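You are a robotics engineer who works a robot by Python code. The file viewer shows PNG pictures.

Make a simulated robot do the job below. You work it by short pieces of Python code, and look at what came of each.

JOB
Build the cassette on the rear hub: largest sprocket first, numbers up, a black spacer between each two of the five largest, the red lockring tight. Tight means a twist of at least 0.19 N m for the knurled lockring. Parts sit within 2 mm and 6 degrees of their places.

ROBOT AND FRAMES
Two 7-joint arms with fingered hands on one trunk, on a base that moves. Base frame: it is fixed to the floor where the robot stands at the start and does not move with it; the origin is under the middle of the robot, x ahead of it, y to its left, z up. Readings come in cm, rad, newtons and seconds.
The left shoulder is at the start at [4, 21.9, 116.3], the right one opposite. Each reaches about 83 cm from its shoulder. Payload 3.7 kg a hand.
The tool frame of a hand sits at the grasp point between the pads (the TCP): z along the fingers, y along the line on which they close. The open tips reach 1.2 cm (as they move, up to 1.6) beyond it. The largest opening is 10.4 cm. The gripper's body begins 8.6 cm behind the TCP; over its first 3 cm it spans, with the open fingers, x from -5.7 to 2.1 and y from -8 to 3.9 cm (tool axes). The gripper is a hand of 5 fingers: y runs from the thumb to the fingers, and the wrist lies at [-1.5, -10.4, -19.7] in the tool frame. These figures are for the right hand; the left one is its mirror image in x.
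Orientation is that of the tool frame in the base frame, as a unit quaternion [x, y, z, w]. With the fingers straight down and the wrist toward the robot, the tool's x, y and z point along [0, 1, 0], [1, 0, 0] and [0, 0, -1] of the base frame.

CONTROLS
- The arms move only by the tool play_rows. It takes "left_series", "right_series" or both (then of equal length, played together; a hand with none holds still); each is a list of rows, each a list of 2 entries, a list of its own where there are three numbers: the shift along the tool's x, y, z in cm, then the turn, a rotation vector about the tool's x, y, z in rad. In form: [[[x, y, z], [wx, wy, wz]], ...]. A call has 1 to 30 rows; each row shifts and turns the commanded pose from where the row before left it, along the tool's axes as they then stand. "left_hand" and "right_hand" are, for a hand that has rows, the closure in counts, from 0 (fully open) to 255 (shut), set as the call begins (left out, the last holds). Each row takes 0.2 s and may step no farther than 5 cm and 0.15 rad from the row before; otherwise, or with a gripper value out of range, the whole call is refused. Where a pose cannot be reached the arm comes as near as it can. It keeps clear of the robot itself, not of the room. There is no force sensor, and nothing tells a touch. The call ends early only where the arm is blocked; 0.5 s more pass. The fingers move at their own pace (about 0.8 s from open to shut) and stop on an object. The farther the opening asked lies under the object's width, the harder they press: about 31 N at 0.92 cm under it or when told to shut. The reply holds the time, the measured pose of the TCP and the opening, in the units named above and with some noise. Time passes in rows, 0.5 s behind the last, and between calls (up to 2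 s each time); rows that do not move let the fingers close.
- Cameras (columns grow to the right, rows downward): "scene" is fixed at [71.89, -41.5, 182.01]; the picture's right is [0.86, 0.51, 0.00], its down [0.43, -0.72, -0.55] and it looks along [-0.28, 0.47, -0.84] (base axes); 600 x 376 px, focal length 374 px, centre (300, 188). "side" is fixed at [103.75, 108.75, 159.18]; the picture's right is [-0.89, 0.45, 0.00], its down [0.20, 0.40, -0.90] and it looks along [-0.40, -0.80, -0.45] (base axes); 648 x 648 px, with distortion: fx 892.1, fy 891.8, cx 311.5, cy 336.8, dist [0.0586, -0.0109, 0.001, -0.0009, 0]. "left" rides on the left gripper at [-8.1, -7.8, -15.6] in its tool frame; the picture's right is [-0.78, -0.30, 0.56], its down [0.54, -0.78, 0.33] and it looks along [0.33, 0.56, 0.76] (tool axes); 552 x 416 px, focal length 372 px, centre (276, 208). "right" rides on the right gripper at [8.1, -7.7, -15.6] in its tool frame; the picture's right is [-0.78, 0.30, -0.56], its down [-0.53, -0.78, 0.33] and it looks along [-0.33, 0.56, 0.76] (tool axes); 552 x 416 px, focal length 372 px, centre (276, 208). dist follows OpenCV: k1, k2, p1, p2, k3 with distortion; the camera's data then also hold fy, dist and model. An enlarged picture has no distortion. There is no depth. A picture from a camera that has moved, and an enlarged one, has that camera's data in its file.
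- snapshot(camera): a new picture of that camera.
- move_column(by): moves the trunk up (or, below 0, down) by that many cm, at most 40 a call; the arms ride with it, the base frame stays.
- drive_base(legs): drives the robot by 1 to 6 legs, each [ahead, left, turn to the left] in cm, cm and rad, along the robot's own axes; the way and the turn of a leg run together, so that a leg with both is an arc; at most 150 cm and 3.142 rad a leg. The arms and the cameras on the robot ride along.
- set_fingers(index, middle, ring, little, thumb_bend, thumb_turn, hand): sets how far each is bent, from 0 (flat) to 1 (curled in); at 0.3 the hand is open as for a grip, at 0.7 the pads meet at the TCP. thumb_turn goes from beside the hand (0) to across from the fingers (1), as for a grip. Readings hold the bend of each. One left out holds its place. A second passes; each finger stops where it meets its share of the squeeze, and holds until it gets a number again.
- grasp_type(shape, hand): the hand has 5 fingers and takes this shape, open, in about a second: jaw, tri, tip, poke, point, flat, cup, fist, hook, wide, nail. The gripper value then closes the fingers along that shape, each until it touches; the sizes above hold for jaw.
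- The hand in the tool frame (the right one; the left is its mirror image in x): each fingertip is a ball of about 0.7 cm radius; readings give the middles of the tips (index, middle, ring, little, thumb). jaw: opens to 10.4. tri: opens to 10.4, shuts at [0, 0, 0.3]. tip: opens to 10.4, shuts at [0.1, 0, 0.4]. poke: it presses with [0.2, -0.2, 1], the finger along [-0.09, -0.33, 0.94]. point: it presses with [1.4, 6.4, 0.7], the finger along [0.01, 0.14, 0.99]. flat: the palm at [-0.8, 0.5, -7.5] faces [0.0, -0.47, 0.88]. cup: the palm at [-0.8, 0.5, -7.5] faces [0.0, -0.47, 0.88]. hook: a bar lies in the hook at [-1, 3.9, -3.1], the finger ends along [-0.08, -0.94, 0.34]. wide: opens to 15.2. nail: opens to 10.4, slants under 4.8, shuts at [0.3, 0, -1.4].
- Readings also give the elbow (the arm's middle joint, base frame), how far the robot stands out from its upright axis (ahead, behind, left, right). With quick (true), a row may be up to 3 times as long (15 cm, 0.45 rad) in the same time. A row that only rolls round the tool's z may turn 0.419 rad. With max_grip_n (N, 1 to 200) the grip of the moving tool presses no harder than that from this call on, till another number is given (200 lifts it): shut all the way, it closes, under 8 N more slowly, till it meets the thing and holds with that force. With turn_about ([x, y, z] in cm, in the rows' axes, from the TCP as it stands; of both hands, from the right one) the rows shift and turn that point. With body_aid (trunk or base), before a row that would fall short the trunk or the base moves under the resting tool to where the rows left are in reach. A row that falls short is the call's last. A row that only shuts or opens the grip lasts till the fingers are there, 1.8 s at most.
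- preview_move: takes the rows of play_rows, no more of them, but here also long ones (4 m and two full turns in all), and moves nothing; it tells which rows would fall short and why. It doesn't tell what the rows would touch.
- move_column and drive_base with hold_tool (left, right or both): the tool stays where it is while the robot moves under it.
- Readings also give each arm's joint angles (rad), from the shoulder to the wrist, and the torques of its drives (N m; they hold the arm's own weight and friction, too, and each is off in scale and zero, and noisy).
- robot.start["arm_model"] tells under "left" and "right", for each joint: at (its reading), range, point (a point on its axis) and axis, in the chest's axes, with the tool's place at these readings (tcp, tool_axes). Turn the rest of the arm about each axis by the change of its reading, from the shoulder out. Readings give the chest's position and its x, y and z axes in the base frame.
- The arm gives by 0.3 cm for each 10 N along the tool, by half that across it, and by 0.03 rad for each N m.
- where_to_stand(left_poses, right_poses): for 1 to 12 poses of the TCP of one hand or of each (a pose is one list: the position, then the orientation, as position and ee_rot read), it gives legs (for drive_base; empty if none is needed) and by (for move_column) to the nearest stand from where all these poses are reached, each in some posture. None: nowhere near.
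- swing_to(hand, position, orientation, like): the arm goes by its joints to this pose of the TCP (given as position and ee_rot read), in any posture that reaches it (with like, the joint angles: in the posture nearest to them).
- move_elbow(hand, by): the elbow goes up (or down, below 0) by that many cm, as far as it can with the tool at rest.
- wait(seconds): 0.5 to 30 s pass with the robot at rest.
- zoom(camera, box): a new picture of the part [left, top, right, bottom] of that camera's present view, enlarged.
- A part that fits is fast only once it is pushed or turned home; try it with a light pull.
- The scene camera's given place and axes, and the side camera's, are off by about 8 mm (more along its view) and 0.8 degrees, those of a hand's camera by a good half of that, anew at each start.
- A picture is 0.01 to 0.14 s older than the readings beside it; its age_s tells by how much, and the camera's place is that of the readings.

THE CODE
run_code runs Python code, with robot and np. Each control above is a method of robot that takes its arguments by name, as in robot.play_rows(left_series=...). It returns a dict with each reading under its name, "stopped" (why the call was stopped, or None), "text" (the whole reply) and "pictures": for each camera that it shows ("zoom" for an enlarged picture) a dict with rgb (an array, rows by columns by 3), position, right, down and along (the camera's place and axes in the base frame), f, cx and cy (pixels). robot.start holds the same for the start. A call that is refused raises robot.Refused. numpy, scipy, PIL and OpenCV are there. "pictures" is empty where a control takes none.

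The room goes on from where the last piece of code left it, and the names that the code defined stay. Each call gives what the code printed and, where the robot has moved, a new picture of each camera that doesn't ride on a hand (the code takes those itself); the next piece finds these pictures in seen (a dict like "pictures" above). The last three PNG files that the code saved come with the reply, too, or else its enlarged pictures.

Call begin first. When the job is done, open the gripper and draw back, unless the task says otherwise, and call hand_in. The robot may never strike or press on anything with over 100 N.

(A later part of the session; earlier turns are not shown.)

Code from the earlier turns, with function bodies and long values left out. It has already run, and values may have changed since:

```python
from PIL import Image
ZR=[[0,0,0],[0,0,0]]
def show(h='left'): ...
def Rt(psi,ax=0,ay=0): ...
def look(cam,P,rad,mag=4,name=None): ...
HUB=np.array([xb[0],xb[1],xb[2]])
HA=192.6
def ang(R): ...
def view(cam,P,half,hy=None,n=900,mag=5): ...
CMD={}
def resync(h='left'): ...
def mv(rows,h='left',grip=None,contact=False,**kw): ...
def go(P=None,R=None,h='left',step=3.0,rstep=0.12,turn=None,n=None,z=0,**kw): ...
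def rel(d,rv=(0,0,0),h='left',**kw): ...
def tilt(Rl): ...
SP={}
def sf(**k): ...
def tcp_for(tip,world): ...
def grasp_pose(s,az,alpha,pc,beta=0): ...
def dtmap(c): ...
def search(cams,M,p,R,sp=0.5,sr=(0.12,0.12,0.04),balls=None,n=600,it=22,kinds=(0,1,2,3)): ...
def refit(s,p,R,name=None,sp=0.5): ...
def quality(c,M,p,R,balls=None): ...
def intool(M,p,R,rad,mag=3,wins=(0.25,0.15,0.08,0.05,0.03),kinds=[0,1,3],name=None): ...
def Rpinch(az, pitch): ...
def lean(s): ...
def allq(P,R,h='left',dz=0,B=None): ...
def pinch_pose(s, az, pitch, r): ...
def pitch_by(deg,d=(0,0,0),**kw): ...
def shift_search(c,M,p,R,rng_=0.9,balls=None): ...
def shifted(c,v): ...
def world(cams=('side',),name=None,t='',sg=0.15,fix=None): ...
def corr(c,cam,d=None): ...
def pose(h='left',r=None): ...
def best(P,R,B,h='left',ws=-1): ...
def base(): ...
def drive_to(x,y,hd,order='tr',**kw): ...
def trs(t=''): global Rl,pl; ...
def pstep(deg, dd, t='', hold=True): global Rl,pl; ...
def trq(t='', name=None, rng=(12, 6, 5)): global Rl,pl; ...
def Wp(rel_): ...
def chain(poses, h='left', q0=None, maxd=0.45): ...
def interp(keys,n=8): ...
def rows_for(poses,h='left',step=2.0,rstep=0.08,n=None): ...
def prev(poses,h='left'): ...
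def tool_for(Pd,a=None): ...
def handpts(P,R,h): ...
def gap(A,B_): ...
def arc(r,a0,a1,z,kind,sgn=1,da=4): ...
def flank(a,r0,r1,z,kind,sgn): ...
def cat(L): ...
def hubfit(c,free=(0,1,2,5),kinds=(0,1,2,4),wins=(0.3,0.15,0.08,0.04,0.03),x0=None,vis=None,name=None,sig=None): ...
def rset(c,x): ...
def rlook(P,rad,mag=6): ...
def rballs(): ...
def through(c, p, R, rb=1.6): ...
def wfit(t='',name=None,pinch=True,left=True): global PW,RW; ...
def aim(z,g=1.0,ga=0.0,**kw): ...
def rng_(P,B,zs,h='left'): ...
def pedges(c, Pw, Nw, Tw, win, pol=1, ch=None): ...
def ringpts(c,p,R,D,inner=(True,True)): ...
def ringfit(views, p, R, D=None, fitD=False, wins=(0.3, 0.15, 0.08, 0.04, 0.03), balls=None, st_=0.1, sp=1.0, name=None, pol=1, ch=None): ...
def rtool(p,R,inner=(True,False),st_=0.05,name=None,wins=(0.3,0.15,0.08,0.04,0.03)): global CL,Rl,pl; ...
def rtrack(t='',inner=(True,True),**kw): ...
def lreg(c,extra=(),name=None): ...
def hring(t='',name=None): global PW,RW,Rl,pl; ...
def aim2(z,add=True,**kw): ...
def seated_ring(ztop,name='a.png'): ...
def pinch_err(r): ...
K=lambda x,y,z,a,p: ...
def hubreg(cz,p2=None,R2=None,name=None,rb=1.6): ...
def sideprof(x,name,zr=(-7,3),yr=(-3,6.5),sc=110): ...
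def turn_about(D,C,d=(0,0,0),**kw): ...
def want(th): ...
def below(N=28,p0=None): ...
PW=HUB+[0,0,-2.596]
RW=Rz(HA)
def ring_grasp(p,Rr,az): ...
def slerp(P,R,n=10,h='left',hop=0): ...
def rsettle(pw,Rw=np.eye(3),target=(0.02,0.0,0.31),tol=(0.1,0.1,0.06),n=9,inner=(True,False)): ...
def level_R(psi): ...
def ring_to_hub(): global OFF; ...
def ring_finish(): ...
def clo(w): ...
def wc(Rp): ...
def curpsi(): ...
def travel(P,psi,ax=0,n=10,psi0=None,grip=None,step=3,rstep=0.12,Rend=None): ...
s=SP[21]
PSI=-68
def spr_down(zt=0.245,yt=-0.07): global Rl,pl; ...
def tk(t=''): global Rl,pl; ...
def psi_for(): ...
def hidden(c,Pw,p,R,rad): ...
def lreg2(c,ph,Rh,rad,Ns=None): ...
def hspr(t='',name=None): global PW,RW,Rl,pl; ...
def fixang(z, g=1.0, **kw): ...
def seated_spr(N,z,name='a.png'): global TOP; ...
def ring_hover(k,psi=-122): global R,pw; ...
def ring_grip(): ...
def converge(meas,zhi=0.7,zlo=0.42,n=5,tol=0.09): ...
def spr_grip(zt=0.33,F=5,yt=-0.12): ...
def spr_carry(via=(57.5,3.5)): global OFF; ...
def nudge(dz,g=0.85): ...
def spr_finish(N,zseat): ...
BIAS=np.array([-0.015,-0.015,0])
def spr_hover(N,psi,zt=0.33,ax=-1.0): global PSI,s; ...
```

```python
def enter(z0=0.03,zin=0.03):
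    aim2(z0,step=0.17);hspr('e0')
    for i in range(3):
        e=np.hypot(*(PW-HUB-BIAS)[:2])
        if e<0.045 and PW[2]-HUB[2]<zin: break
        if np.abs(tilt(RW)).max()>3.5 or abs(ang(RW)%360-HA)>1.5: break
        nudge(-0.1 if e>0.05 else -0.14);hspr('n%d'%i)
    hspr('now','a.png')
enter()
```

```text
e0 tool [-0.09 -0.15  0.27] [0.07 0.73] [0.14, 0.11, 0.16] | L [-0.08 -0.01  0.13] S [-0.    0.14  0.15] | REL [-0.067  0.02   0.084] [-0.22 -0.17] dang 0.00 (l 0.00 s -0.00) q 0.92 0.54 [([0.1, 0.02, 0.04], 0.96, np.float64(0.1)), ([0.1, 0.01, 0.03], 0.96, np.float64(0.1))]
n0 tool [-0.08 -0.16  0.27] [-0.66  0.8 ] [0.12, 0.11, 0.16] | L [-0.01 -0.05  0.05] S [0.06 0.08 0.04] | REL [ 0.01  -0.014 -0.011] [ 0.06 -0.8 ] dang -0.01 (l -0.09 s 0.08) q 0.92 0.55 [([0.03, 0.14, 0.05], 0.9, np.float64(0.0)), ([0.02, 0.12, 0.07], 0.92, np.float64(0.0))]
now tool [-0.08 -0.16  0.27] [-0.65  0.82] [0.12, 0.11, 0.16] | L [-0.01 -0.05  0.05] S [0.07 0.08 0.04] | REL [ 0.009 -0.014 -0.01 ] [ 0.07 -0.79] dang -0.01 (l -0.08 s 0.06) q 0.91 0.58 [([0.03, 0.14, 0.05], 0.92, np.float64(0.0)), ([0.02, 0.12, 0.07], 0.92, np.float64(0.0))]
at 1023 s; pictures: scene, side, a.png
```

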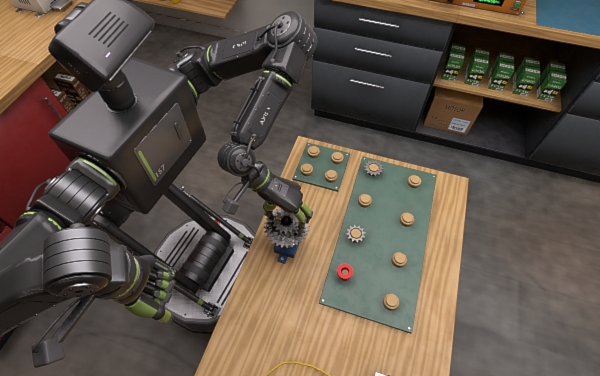

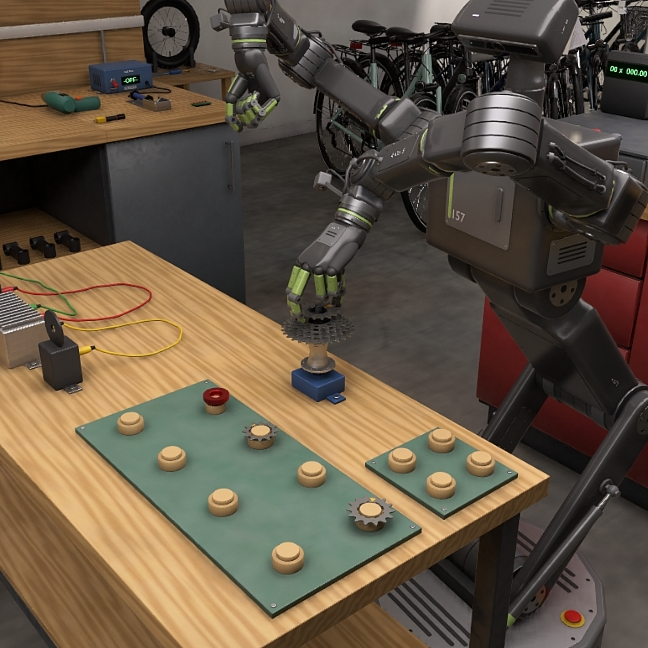

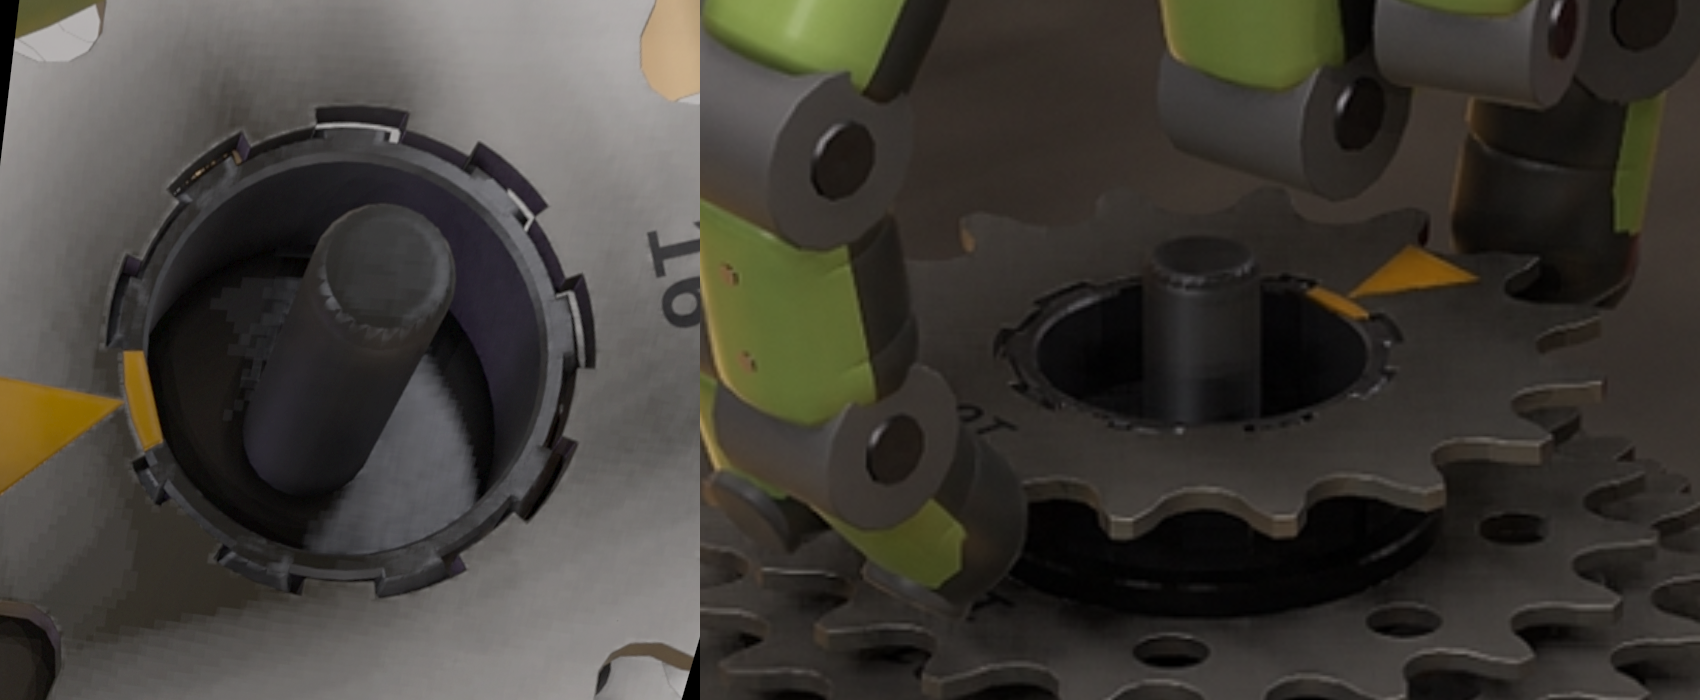

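```python
spr_finish(16,-1.096)
Image.fromarray(view('side',SP[14]['p'],4,3,900,6)['rgb']).save('b.png')
Image.fromarray(view('side',SP[12]['p'],4,3,900,6)['rgb']).save('c.png')
```

```text
d1 tool [-0.08 -0.16  0.27] [-0.28  0.71] [0.13, 0.11, 0.16] | L [-0.04 -0.03 -0.22] S [ 0.02  0.11 -0.19] | REL [-0.036 -0.011 -0.249] [-0.11 -0.47] dang -0.10 (l -0.14 s -0.05) q 0.88 0.53 [([0.11, -0.02, 0.04], 0.94, np.float64(0.1)), ([0.1, -0.04, 0.04], 0.96, np.float64(0.0))]
d2 tool [-0.07 -0.15  0.28] [-0.35  0.61] [0.13, 0.11, 0.14] | L [-0.07 -0.04 -0.57] S [ 0.    0.11 -0.57] | REL [-0.049  0.002 -0.632] [-0.18 -0.49] dang -0.19 (l -0.17 s -0.22) q 0.87 0.55 [([0.08, 0.11, -0.03], 0.94, np.float64(0.1)), ([0.08, 0.09, -0.02], 0.96, np.float64(0.0))]
seated 16 side [-0.035 -0.016 -1.06 ] [0.14 0.35] -0.38 q0.46 | left tilt [-0.52 -0.15] -0.57 q0.86
at 1027 s; pictures: scene, side, a.png, b.png, c.png
```

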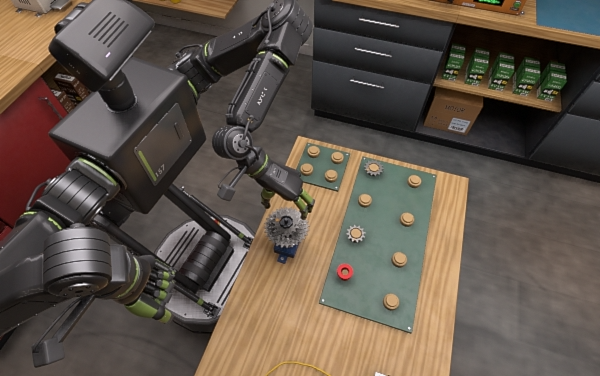

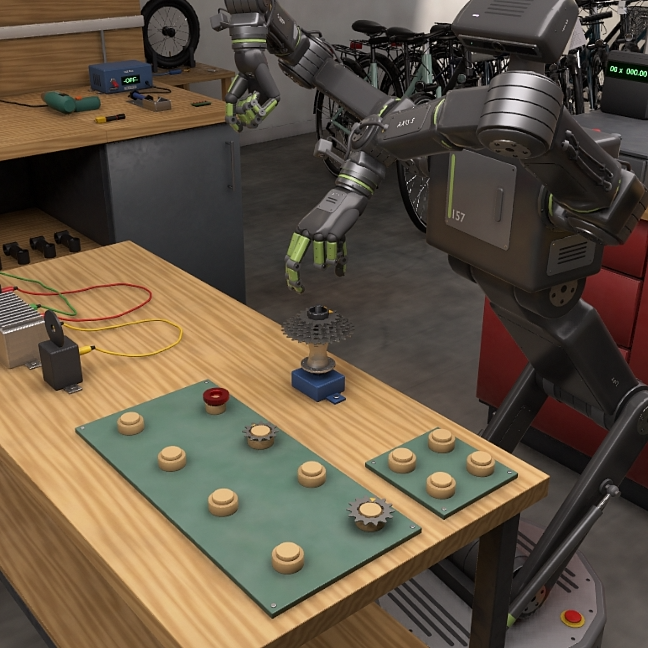

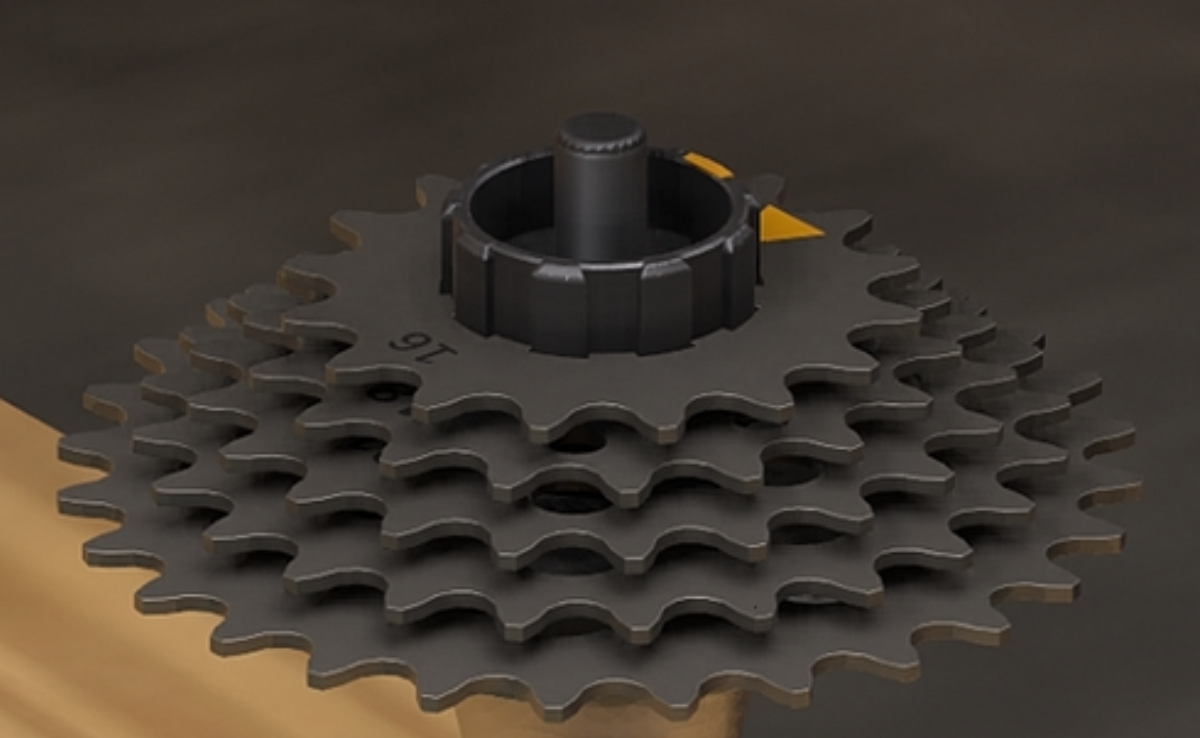

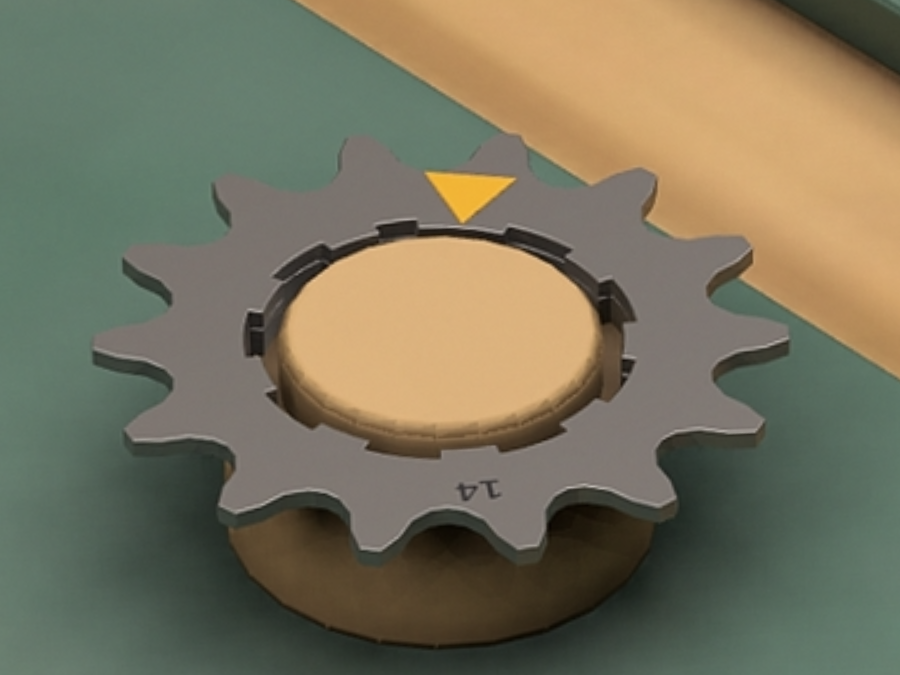

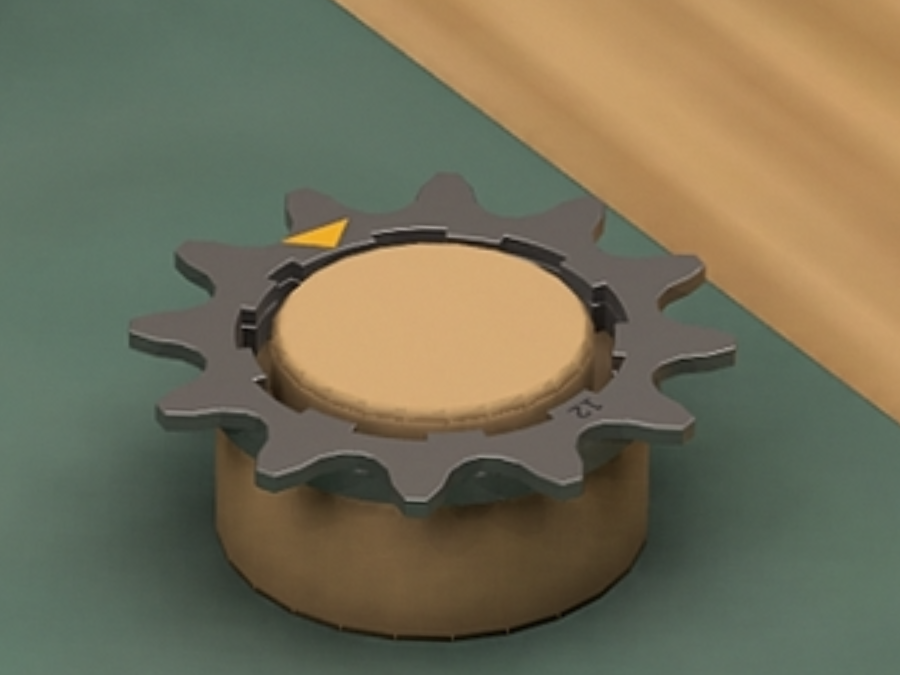

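```python
b=base();B=(b[0],b[1],b[2],116)
for N in(14,12): print(N,rng_(SP[N]['p'],B,(88,100)))
print('hub',rng_(HUB,B,(99,104)))
spr_hover(14,45);spr_grip(0.32,F=5,yt=-0.1)
```

```text
14 +++.+......+############+
12 ++.........#############+
hub +.....++###############++
left p [56.11 28.73 92.64] yaw 44.97 z [ 0.012   0.008  -0.9999] w 7.22 q [ 1.91  0.89 -2.16  1.74  1.03 -1.22  1.7 ] elb [ 24.  37. 122.]
fit n [224, 184] med mm [0.049, 0.106] shifts [[-0.112, 0.02, 0.051], [0.0, -0.0, -0.0]]
[56.35086431 28.8470692  88.2581316 ] [-0.49  0.43] -127.53915577453986
[ 0.10010563 -0.22166063  1.82164295]
  settle [ 0.023 -0.087  0.414] [0.01 0.8 ]
  settle [ 0.102 -0.114  0.389] [-0.04  0.88]
pre w 6.0 p [56.18, 28.92, 88.18] tips [[-0.77, 3.63, 0.43], [0.94, 3.77, 0.34], [2.53, -0.77, -5.57], [0.02, -3.65, 0.32]] bend [0.47, 0.47, 0.95, 0.96, 0.47, 1.0]
in tool [ 0.025 -0.107  0.326] tilt [-0.04  0.85] world [56.087 28.801 88.108] ang -126.97 wtilt [0.06 0.15] w 6.0
   ball centre below top face: I 0.11 M 0.02 T 0.09
  settle [ 0.032 -0.1    0.341] [-0.07  0.8 ]
pre in tool [ 0.02 -0.11  0.33] [-0.01  0.81] depth [0.11, 0.02, 0.08] w 6.0 | world [56.09 28.8  88.11] ang 233.02 [0.02 0.14] q0.90
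5N in tool [-0.   -0.13  0.28] [-0.29  0.97] depth [0.1, 0.12, 0.09] w 5.45 | world [56.14 28.74 88.2 ] ang 232.77 [0.32 0.01] q0.92
up in tool [-0.01 -0.13  0.28] [-0.26  0.93] depth [0.1, 0.12, 0.09] w 5.45 | world [56.19 28.73 88.48] ang 232.79 [0.19 0.09] q0.91
wait in tool [-0.03 -0.14  0.29] [-0.27  0.66] depth [0.11, 0.13, 0.07] w 5.45 | world [56.22 28.72 88.46] ang 233.23 [-0.01 -0.12] q0.91
at 1043 s; pictures: scene, side, a.png
```

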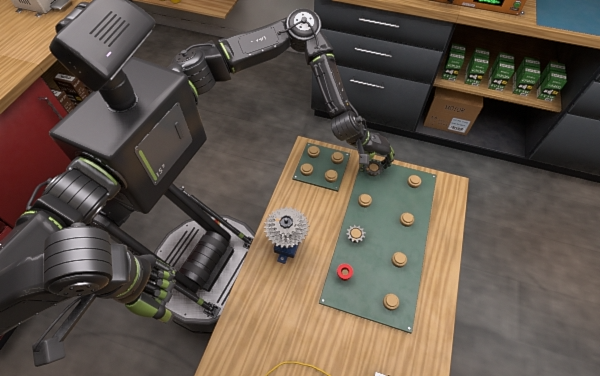

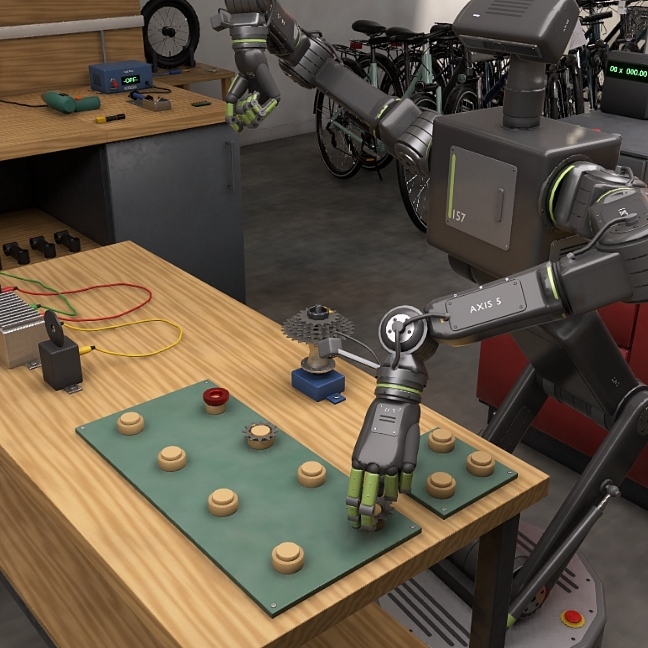

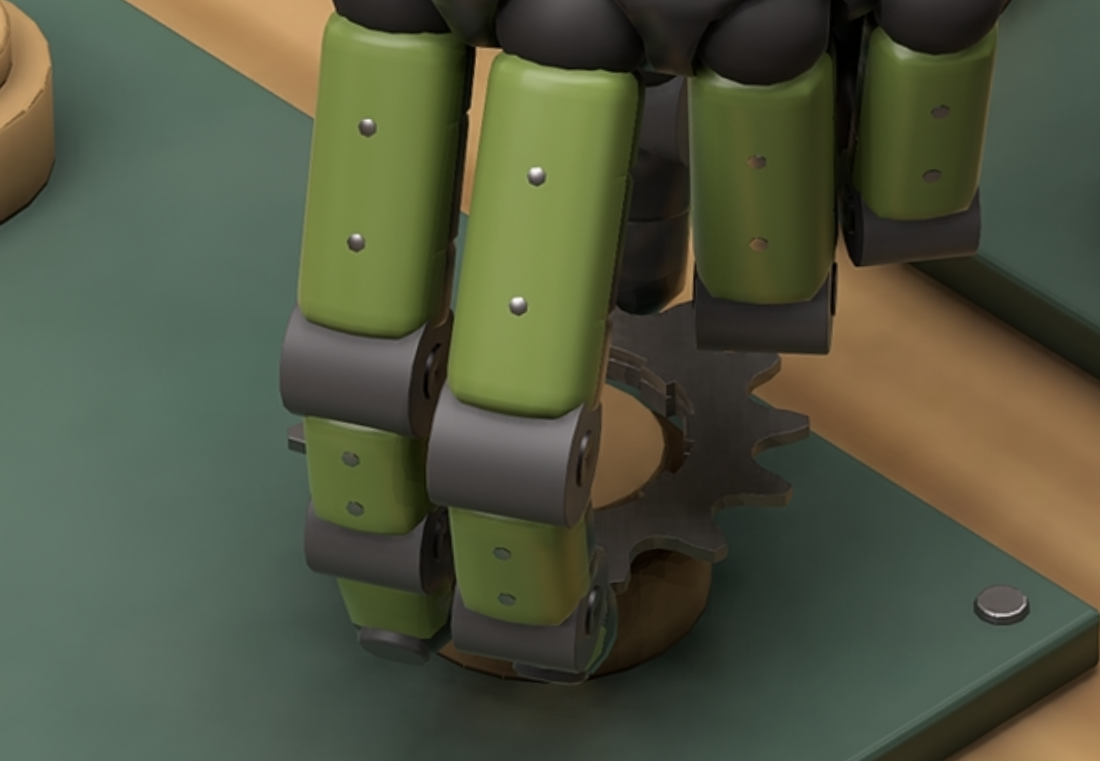

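```python
_l2=lreg2
def lreg2(c,ph,Rh,rad,Ns=None): return _l2(c,ph,Rh,rad,(24,21,18))
BIAS=np.array([-0.02,-0.01,0])
spr_carry((60,11))
fixang(1.25,step=0.4);hspr('1.25')
aim2(0.78,step=0.3);hspr('0.78')
if np.hypot(*(PW-HUB-BIAS)[:2])>0.09: print(converge(hspr,zhi=1.07,zlo=0.75,n=6))
hspr('now','a.png')
```

```text
lift in tool [-0.02 -0.13  0.31] [-0.27  0.57] depth [0.09, 0.11, 0.04] w 5.45 | world [56.21 28.58 91.77] ang 233.27 [-0.14 -0.27] q0.86
carried in tool [ 0.01 -0.12  0.35] [-1.76  0.5 ] depth [0.01, 0.09, 0.03] w 5.5 | world [59.77 11.08 92.64] ang 192.23 [ 0.25 -1.28] q0.86
over in tool [ 0.02 -0.13  0.31] [-0.6   1.52] depth [0.0, 0.06, 0.13] w 5.43 | world [ 46.45  -6.32 102.82] ang 192.87 [1.1  1.43] q0.88
left p [ 46.45  -6.29 103.21] yaw 5.03 z [ 0.0086 -0.035  -0.9993] w 5.43 q [ 2.1   0.33 -1.86  2.07  1.3  -1.31  1.81] elb [ 32.  23. 131.]
1.7 tool [ 0.03 -0.12  0.33] [-0.62  1.47] [-0.01, 0.05, 0.11] | L [ 0.19 -0.02  1.82] S [0.22 0.02 1.82] | REL [ 0.203 -0.012  1.806] [-0.19 -0.01] dang 0.28 (l 0.18 s 0.39) q 0.93 0.59 [([-0.02, -0.04, 0.07], 0.92, np.float64(-0.0)), ([0.0, 0.01, -0.01], 0.92, np.float64(0.1)), ([-0.0, -0.0, -0.0], 0.92, np.float64(0.0))]
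1.25 tool [ 0.02 -0.13  0.32] [-0.56  1.36] [0.01, 0.06, 0.12] | L [ 0.02 -0.04  1.17] S [ 0.04 -0.    1.16] | REL [ 0.031 -0.027  1.145] [-0.15  0.05] dang -0.24 (l -0.35 s -0.12) q 0.91 0.66 [([0.0, 0.01, 0.11], 0.92, np.float64(-0.0)), ([0.04, 0.07, 0.0], 0.94, np.float64(0.1)), ([0.03, 0.04, 0.02], 0.95, np.float64(0.0))]
0.78 tool [-0.02 -0.12  0.35] [-0.62  1.13] [-0.01, 0.05, 0.01] | L [-0.03 -0.05  0.9 ] S [0.01 0.01 0.94] | REL [-0.025 -0.054  0.903] [-0.4  -0.02] dang 0.72 (l 0.62 s 0.82) q 0.91 0.65 [([0.02, -0.1, 0.22], 0.9, np.float64(-0.1)), ([0.05, -0.04, 0.12], 0.92, np.float64(0.0)), ([0.05, -0.06, 0.12], 0.95, np.float64(0.0))]
now tool [-0.02 -0.13  0.34] [-0.56  1.14] [-0.0, 0.05, 0.02] | L [-0.03 -0.05  0.9 ] S [0.01 0.   0.93] | REL [-0.026 -0.057  0.902] [-0.4   0.05] dang 0.68 (l 0.56 s 0.80) q 0.90 0.68 [([0.02, -0.1, 0.21], 0.95, np.float64(-0.1)), ([0.05, -0.04, 0.11], 0.97, np.float64(0.0)), ([0.05, -0.05, 0.11], 0.98, np.float64(-0.0))]
at 1057 s; pictures: scene, side, a.png
```

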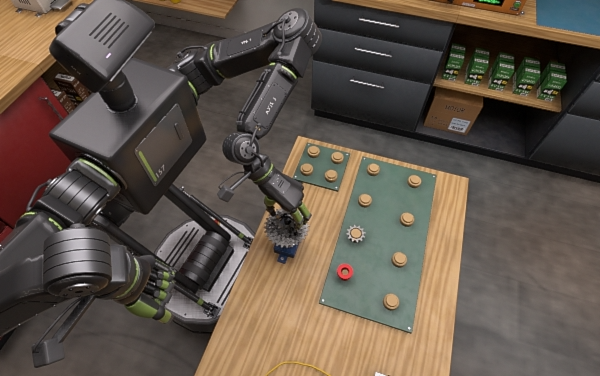

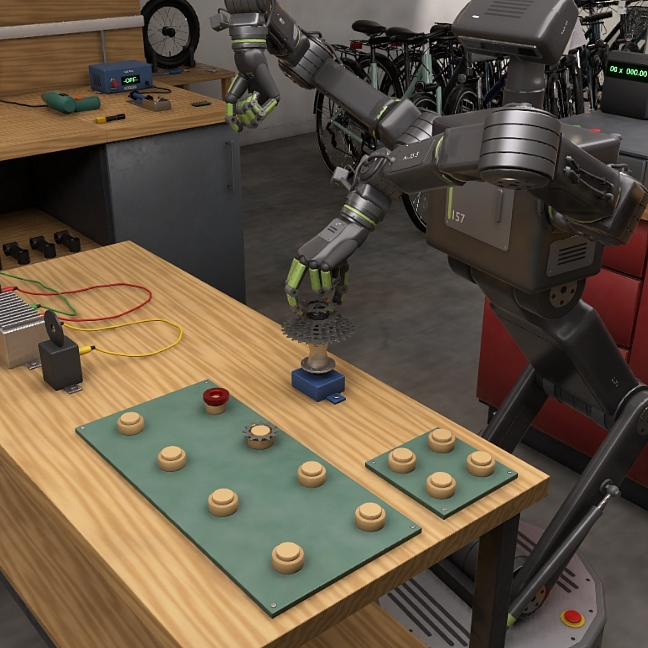

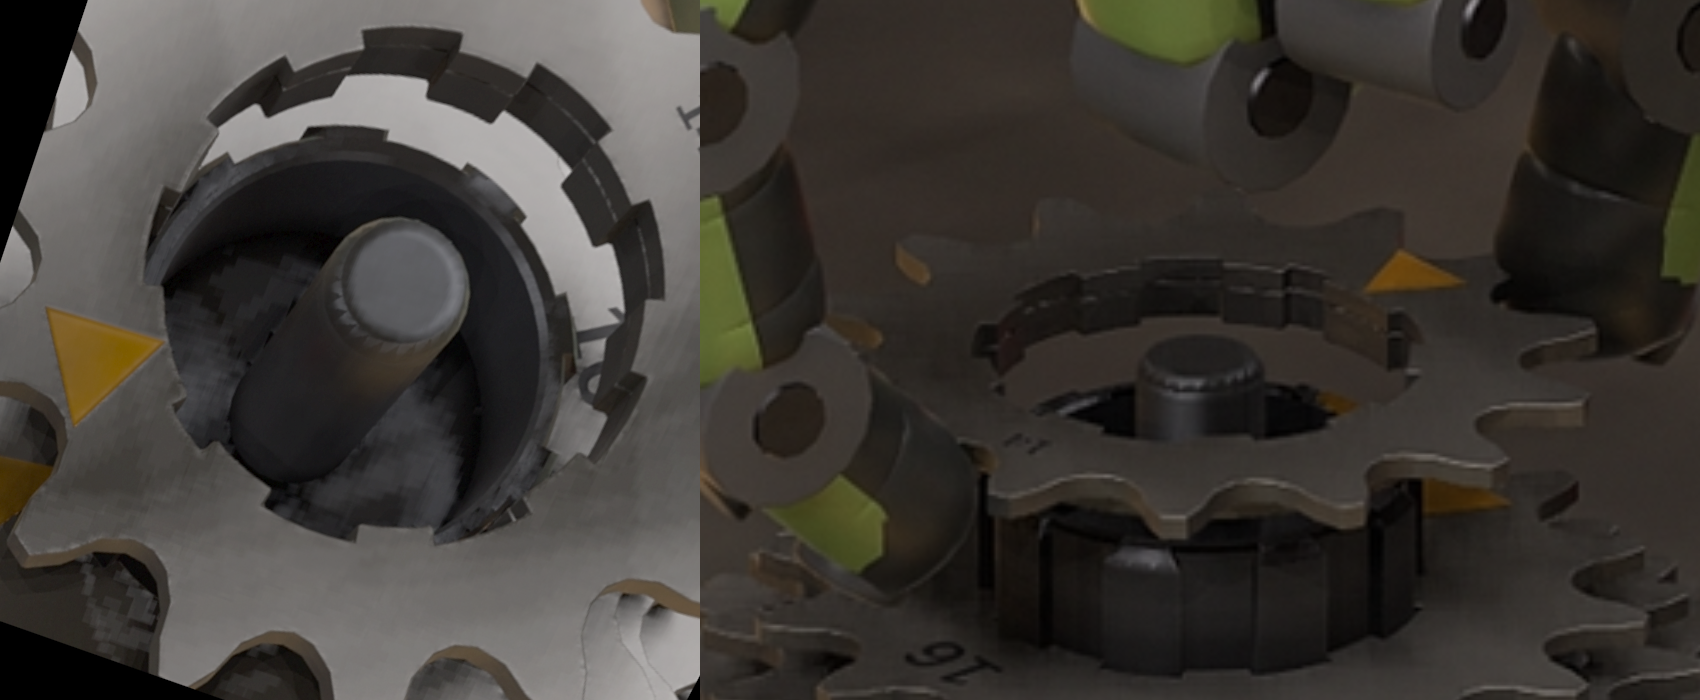

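```python
fixang(0.7);hspr('f')
enter(z0=0.35,zin=0.35)
```

```text
f tool [ 0.   -0.13  0.36] [-0.77  0.82] [-0.01, 0.05, 0.03] | L [-0.03  0.    0.71] S [0.04 0.07 0.73] | REL [-0.008  0.003  0.696] [-0.21 -0.07] dang -0.24 (l -0.34 s -0.13) q 0.90 0.69 [([0.09, -0.06, 0.09], 0.93, np.float64(-0.1)), ([0.12, 0.0, -0.01], 0.94, np.float64(0.0)), ([0.11, -0.02, -0.0], 0.95, np.float64(0.0))]
e0 tool [-0.01 -0.13  0.34] [0.65 0.88] [0.02, 0.04, 0.05] | L [-0.05  0.02  0.37] S [-0.    0.09  0.38] | REL [-0.035  0.037  0.347] [-0.29  1.39] dang -0.21 (l -0.20 s -0.22) q 0.92 0.68 [([0.06, -0.07, 0.19], 0.9, np.float64(0.0)), ([0.1, -0.01, 0.09], 0.91, np.float64(0.1)), ([0.1, -0.02, 0.07], 0.89, np.float64(0.0))]
n0 tool [-0.03 -0.15  0.33] [2.2  0.95] [0.05, 0.03, 0.06] | L [-0.02  0.02  0.3 ] S [0.01 0.06 0.28] | REL [-0.005  0.037  0.265] [-0.2   2.94] dang -0.21 (l -0.17 s -0.25) q 0.91 0.72 [([-0.0, -0.1, 0.24], 0.91, np.float64(-0.0)), ([0.04, -0.04, 0.12], 0.9, np.float64(0.1)), ([0.03, -0.06, 0.13], 0.93, np.float64(0.0))]
n1 tool [-0.   -0.14  0.35] [-0.71  0.73] [-0.0, 0.06, 0.03] | L [-0.01 -0.01  0.02] S [0.04 0.07 0.04] | REL [ 0.001 -0.001  0.001] [-0.42 -0.01] dang -0.25 (l -0.31 s -0.18) q 0.91 0.67 [([0.03, -0.03, 0.22], 0.94, np.float64(0.0)), ([0.06, 0.02, 0.13], 0.95, np.float64(0.2)), ([0.06, 0.01, 0.13], 0.91, np.float64(0.1))]
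now tool [-0.   -0.14  0.36] [-0.73  0.72] [-0.0, 0.06, 0.03] | L [-0.01 -0.01  0.02] S [0.05 0.07 0.04] | REL [ 0.001 -0.002  0.   ] [-0.43 -0.03] dang -0.25 (l -0.31 s -0.18) q 0.90 0.68 [([0.03, -0.03, 0.22], 0.94, np.float64(0.0)), ([0.06, 0.02, 0.12], 0.93, np.float64(0.2)), ([0.06, 0.01, 0.12], 0.91, np.float64(0.1))]
at 1060 s; pictures: scene, side, a.png
```

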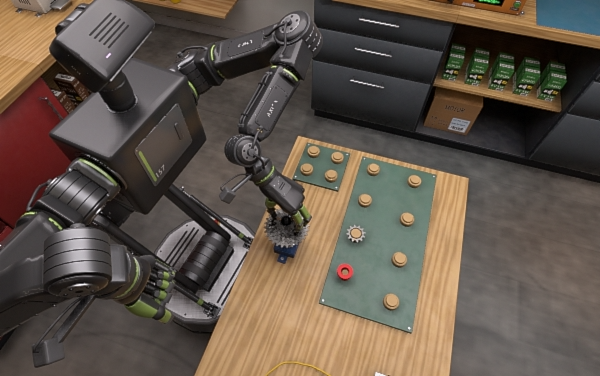

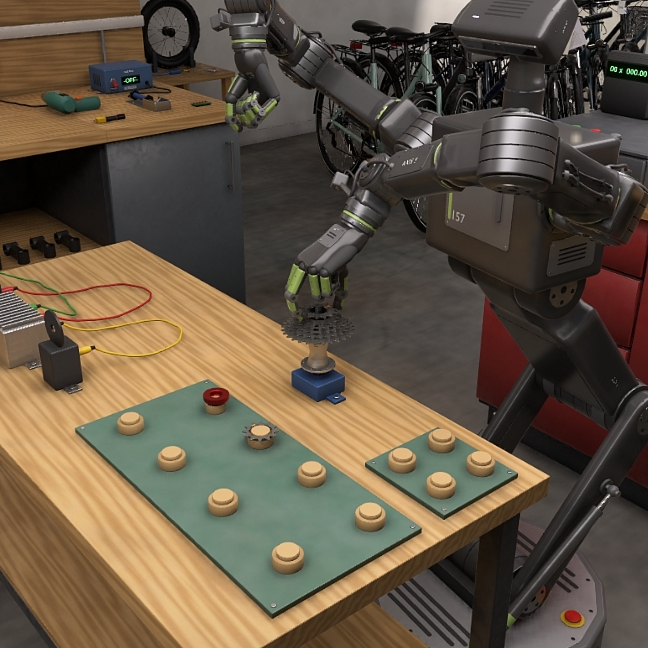

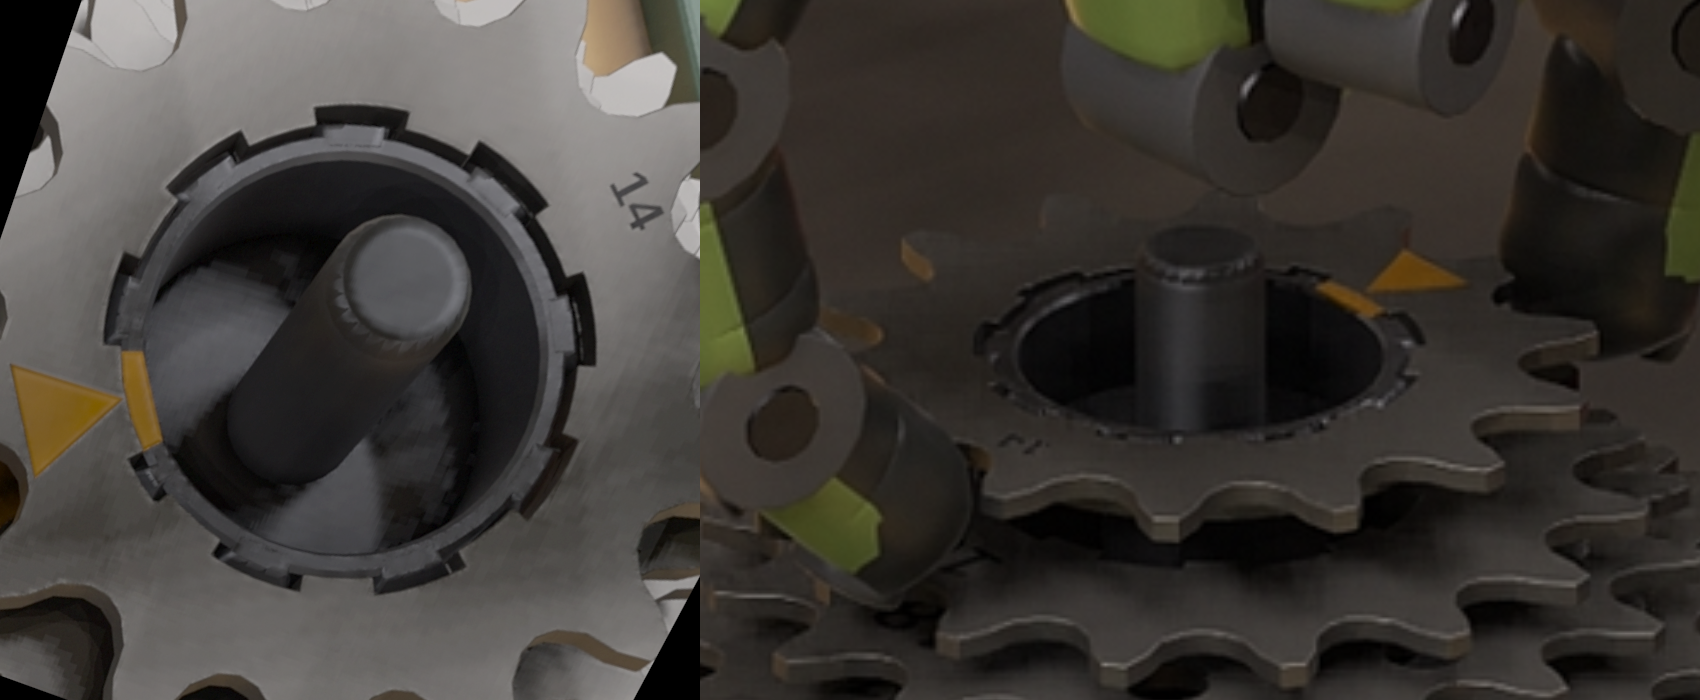

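```python
mv([ZR]*3,grip=clo(wc(s['Rp'])+1.3),contact=True);rel([0,0,6],step=1.5)
seated_spr(14,-0.596)
```

```text
seated 14 side [-0.022 -0.009 -0.566] [0.15 0.26] -0.23 q0.68 | left tilt [-0.07 -0.64] -0.09 q0.86
at 1062 s; pictures: scene, side, a.png
```

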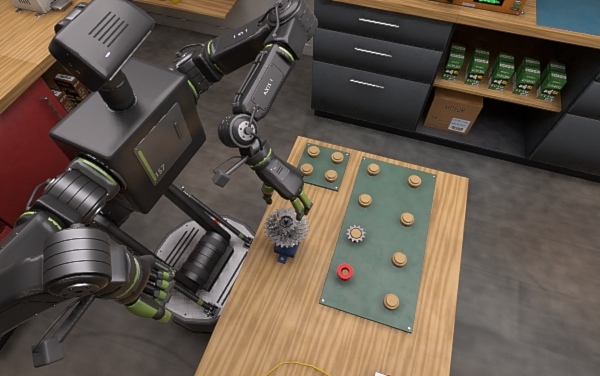

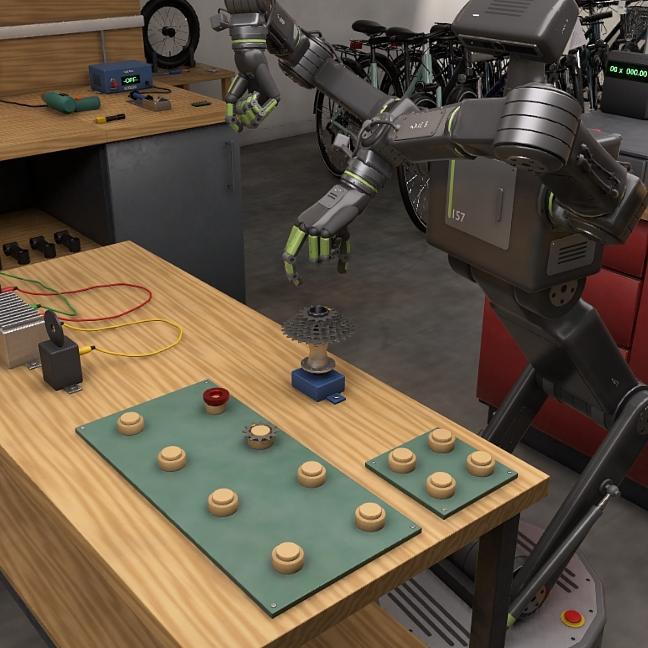

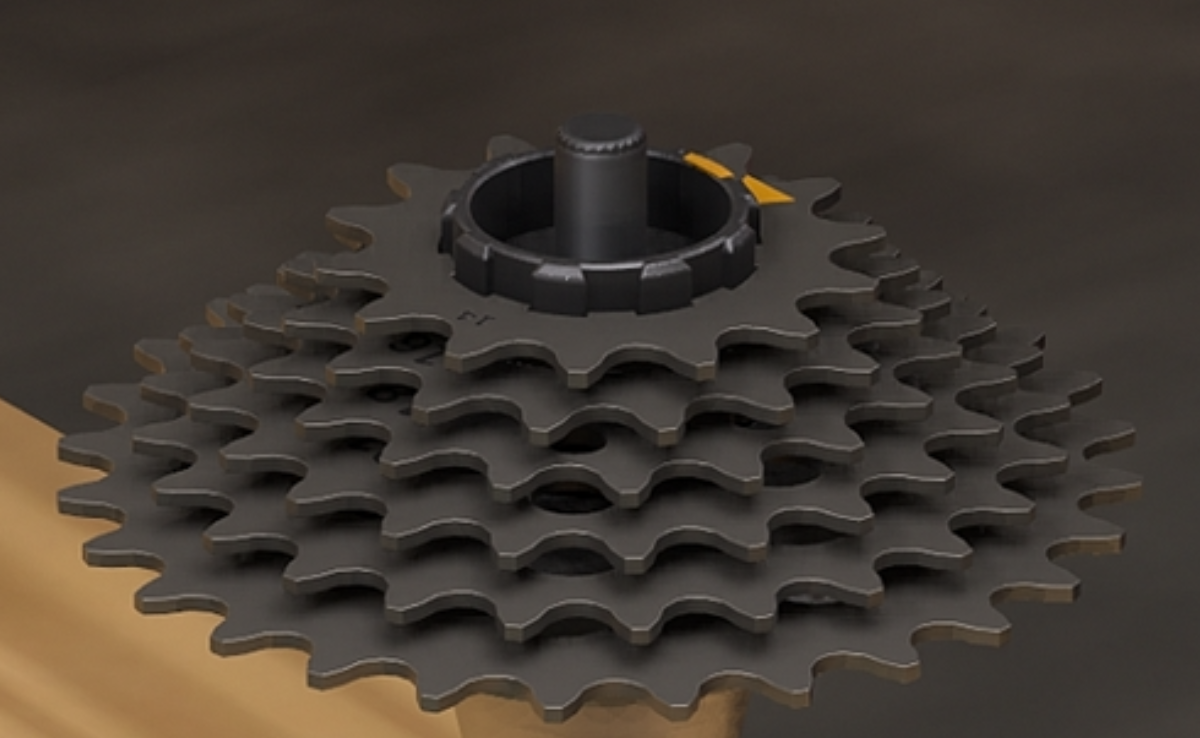

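```python
print({k:(v if k!='M' else None) for k,v in SP[12].items()}, ang(SP[12]['R']))
```

```text
{'p': array([61.39401233,  5.50841325, 88.17      ]), 'R': array([[ 0.16848365,  0.98570355,  0.00132847],
       [-0.9857032 ,  0.16848114,  0.00181825],
       [ 0.00156843, -0.00161583,  0.99999746]]), 'M': None, 'Rp': np.float64(2.4534515987742336), 'c': {'position': array([ 51.71371139,   3.56306463, 110.5645457 ]), 'right': array([-0.64523922, -0.52715215, -0.55297102]), 'down': array([-0.40824463,  0.84970664, -0.33366891]), 'along': array([ 0.64575744,  0.01045118, -0.76347109]), 'f': 1867.0, 'cx': -89.9, 'cy': -110.3, 'age_s': 0.095, 'rgb': array([[[ 92, 112, 101],
        [ 91, 112, 102],
        [ 90, 110, 101],
        ...,
        [ 90, 109,  99],
        [ 90, 109,  99],
        [ 91, 110, 100]],

       [[ 92, 112, 101],
        [ 91, 111, 101],
        [ 90, 109, 100],
        ...,
        [ 89, 108,  99],
        [ 90, 109, 100],
        [ 91, 110, 100]],

       [[ 90, 108,  99],
        [ 89, 108,  99],
        [ 89, 109, 100],
        ...,
        [ 89, 109, 100],
        [ 90, 108, 100],
        [ 90, 108,  99]],

       ...,

       [[114, 134, 124],
        [114, 134, 124],
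        [115, 134, 124],
        ...,
        [ 84, 100,  91],
        [ 84, 100,  91],
        [ 85, 101,  92]],

       [[114, 134, 125],
        [113, 133, 124],
        [115, 134, 124],
        ...,
        [ 85, 101,  92],
        [ 85, 101,  92],
        [ 85, 101,  92]],

       [[113, 133, 124],
        [112, 132, 123],
        [114, 134, 125],
        ...,
        [ 85, 101,  92],
        [ 85, 102,  92],
        [ 84, 101,  91]]], shape=(596, 597, 3), dtype=uint8), 'f32': array([[[ 99.60607 , 109.21602 , 104.41446 ],
        [ 99.42705 , 109.015015, 104.38348 ],
        [ 99.22348 , 108.65105 , 104.285255],
        ...,
        [ 98.74711 , 108.1219  , 103.60789 ],
        [ 99.01785 , 108.197716, 103.69556 ],
        [ 99.177864, 108.30702 , 103.77139 ]],

       [[ 99.400475, 108.87384 , 104.181114],
        [ 99.23942 , 108.72644 , 104.166115],
        [ 99.08556 , 108.49191 , 104.137436],
        ...,
        [ 98.67974 , 108.06884 , 103.65139 ],
        [ 98.97248 , 108.11873 , 103.75434 ],
        [ 99.12655 , 108.19499 , 103.79896 ]],

       [[ 98.89752 , 108.22583 , 103.73852 ],
        [ 98.76741 , 108.201096, 103.761345],
        [ 98.74079 , 108.25014 , 103.88624 ],
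        ...,
        [ 98.611534, 108.02207 , 103.76936 ],
        [ 98.93257 , 108.03671 , 103.88736 ],
        [ 99.030716, 108.027794, 103.87007 ]],

       ...,

       [[110.28012 , 118.959724, 114.81518 ],
        [110.380135, 118.94617 , 114.841156],
        [110.50872 , 118.86389 , 114.86244 ],
        ...,
        [ 96.17044 , 104.23353 ,  99.79932 ],
        [ 96.20683 , 104.2163  ,  99.88684 ],
        [ 96.23229 , 104.225655,  99.975555]],

       [[110.20519 , 118.90764 , 114.92621 ],
        [110.284386, 118.912544, 114.90806 ],
        [110.47387 , 118.93645 , 114.9305  ],
        ...,
        [ 96.21621 , 104.24521 ,  99.88981 ],
        [ 96.29197 , 104.35619 ,  99.88858 ],
        [ 96.30127 , 104.38383 ,  99.895775]],

       [[110.08528 , 118.80411 , 114.90456 ],
        [110.16607 , 118.831245, 114.90003 ],
        [110.408966, 118.94417 , 114.984665],
        ...,
        [ 96.26714 , 104.29613 ,  99.92213 ],
        [ 96.33292 , 104.46072 ,  99.9126  ],
        [ 96.31019 , 104.48213 ,  99.881386]]],
      shape=(596, 597, 3), dtype=float32)}} -80.30032114113615
at 1062 s; pictures: none, as the robot has not moved
```

```python
spr_hover(12,60,zt=0.32)
Image.fromarray(view('side',s['p']+[0,0,1],6.5,4.5,1100,6)['rgb']).save('a.png')
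Image.fromarray(look('left',s['p'],4.5,4)['rgb']).save('b.png')
```

```text
left p [61.43  5.43 92.18] yaw 59.62 z [ 0.0033  0.0198 -0.9998] w 5.91 q [ 1.79  0.16 -2.06  1.31  1.32 -1.52  2.11] elb [ 37.  18. 122.]
fit n [193, 97] med mm [0.046, 0.038] shifts [[0.021, -0.054, 0.061], [-0.0, 0.0, -0.0]]
[61.47749905  5.31423436 88.25871672] [0.07 0.  ] -80.29579765344141
[ 0.05552889 -0.22739793  1.56433636]
  settle [ 0.104 -0.182  0.579] [0.48 0.92]
  settle [-0.004 -0.06   0.376] [0.43 0.99]
pre w 5.08 p [61.37, 5.21, 88.35] tips [[-0.8, 3.26, 0.38], [0.8, 3.23, 0.4], [2.53, -0.69, -5.54], [0.05, -3.43, 0.35]] bend [0.5, 0.51, 0.95, 0.96, 0.5, 1.0]
in tool [-0.08  -0.11   0.345] tilt [0.52 0.93] world [61.477  5.226 88.171] ang -81.24 wtilt [-0.22  0.04] w 5.08
   ball centre below top face: I 0.05 M 0.05 T 0.10
at 1070 s; pictures: scene, side, a.png, b.png
```

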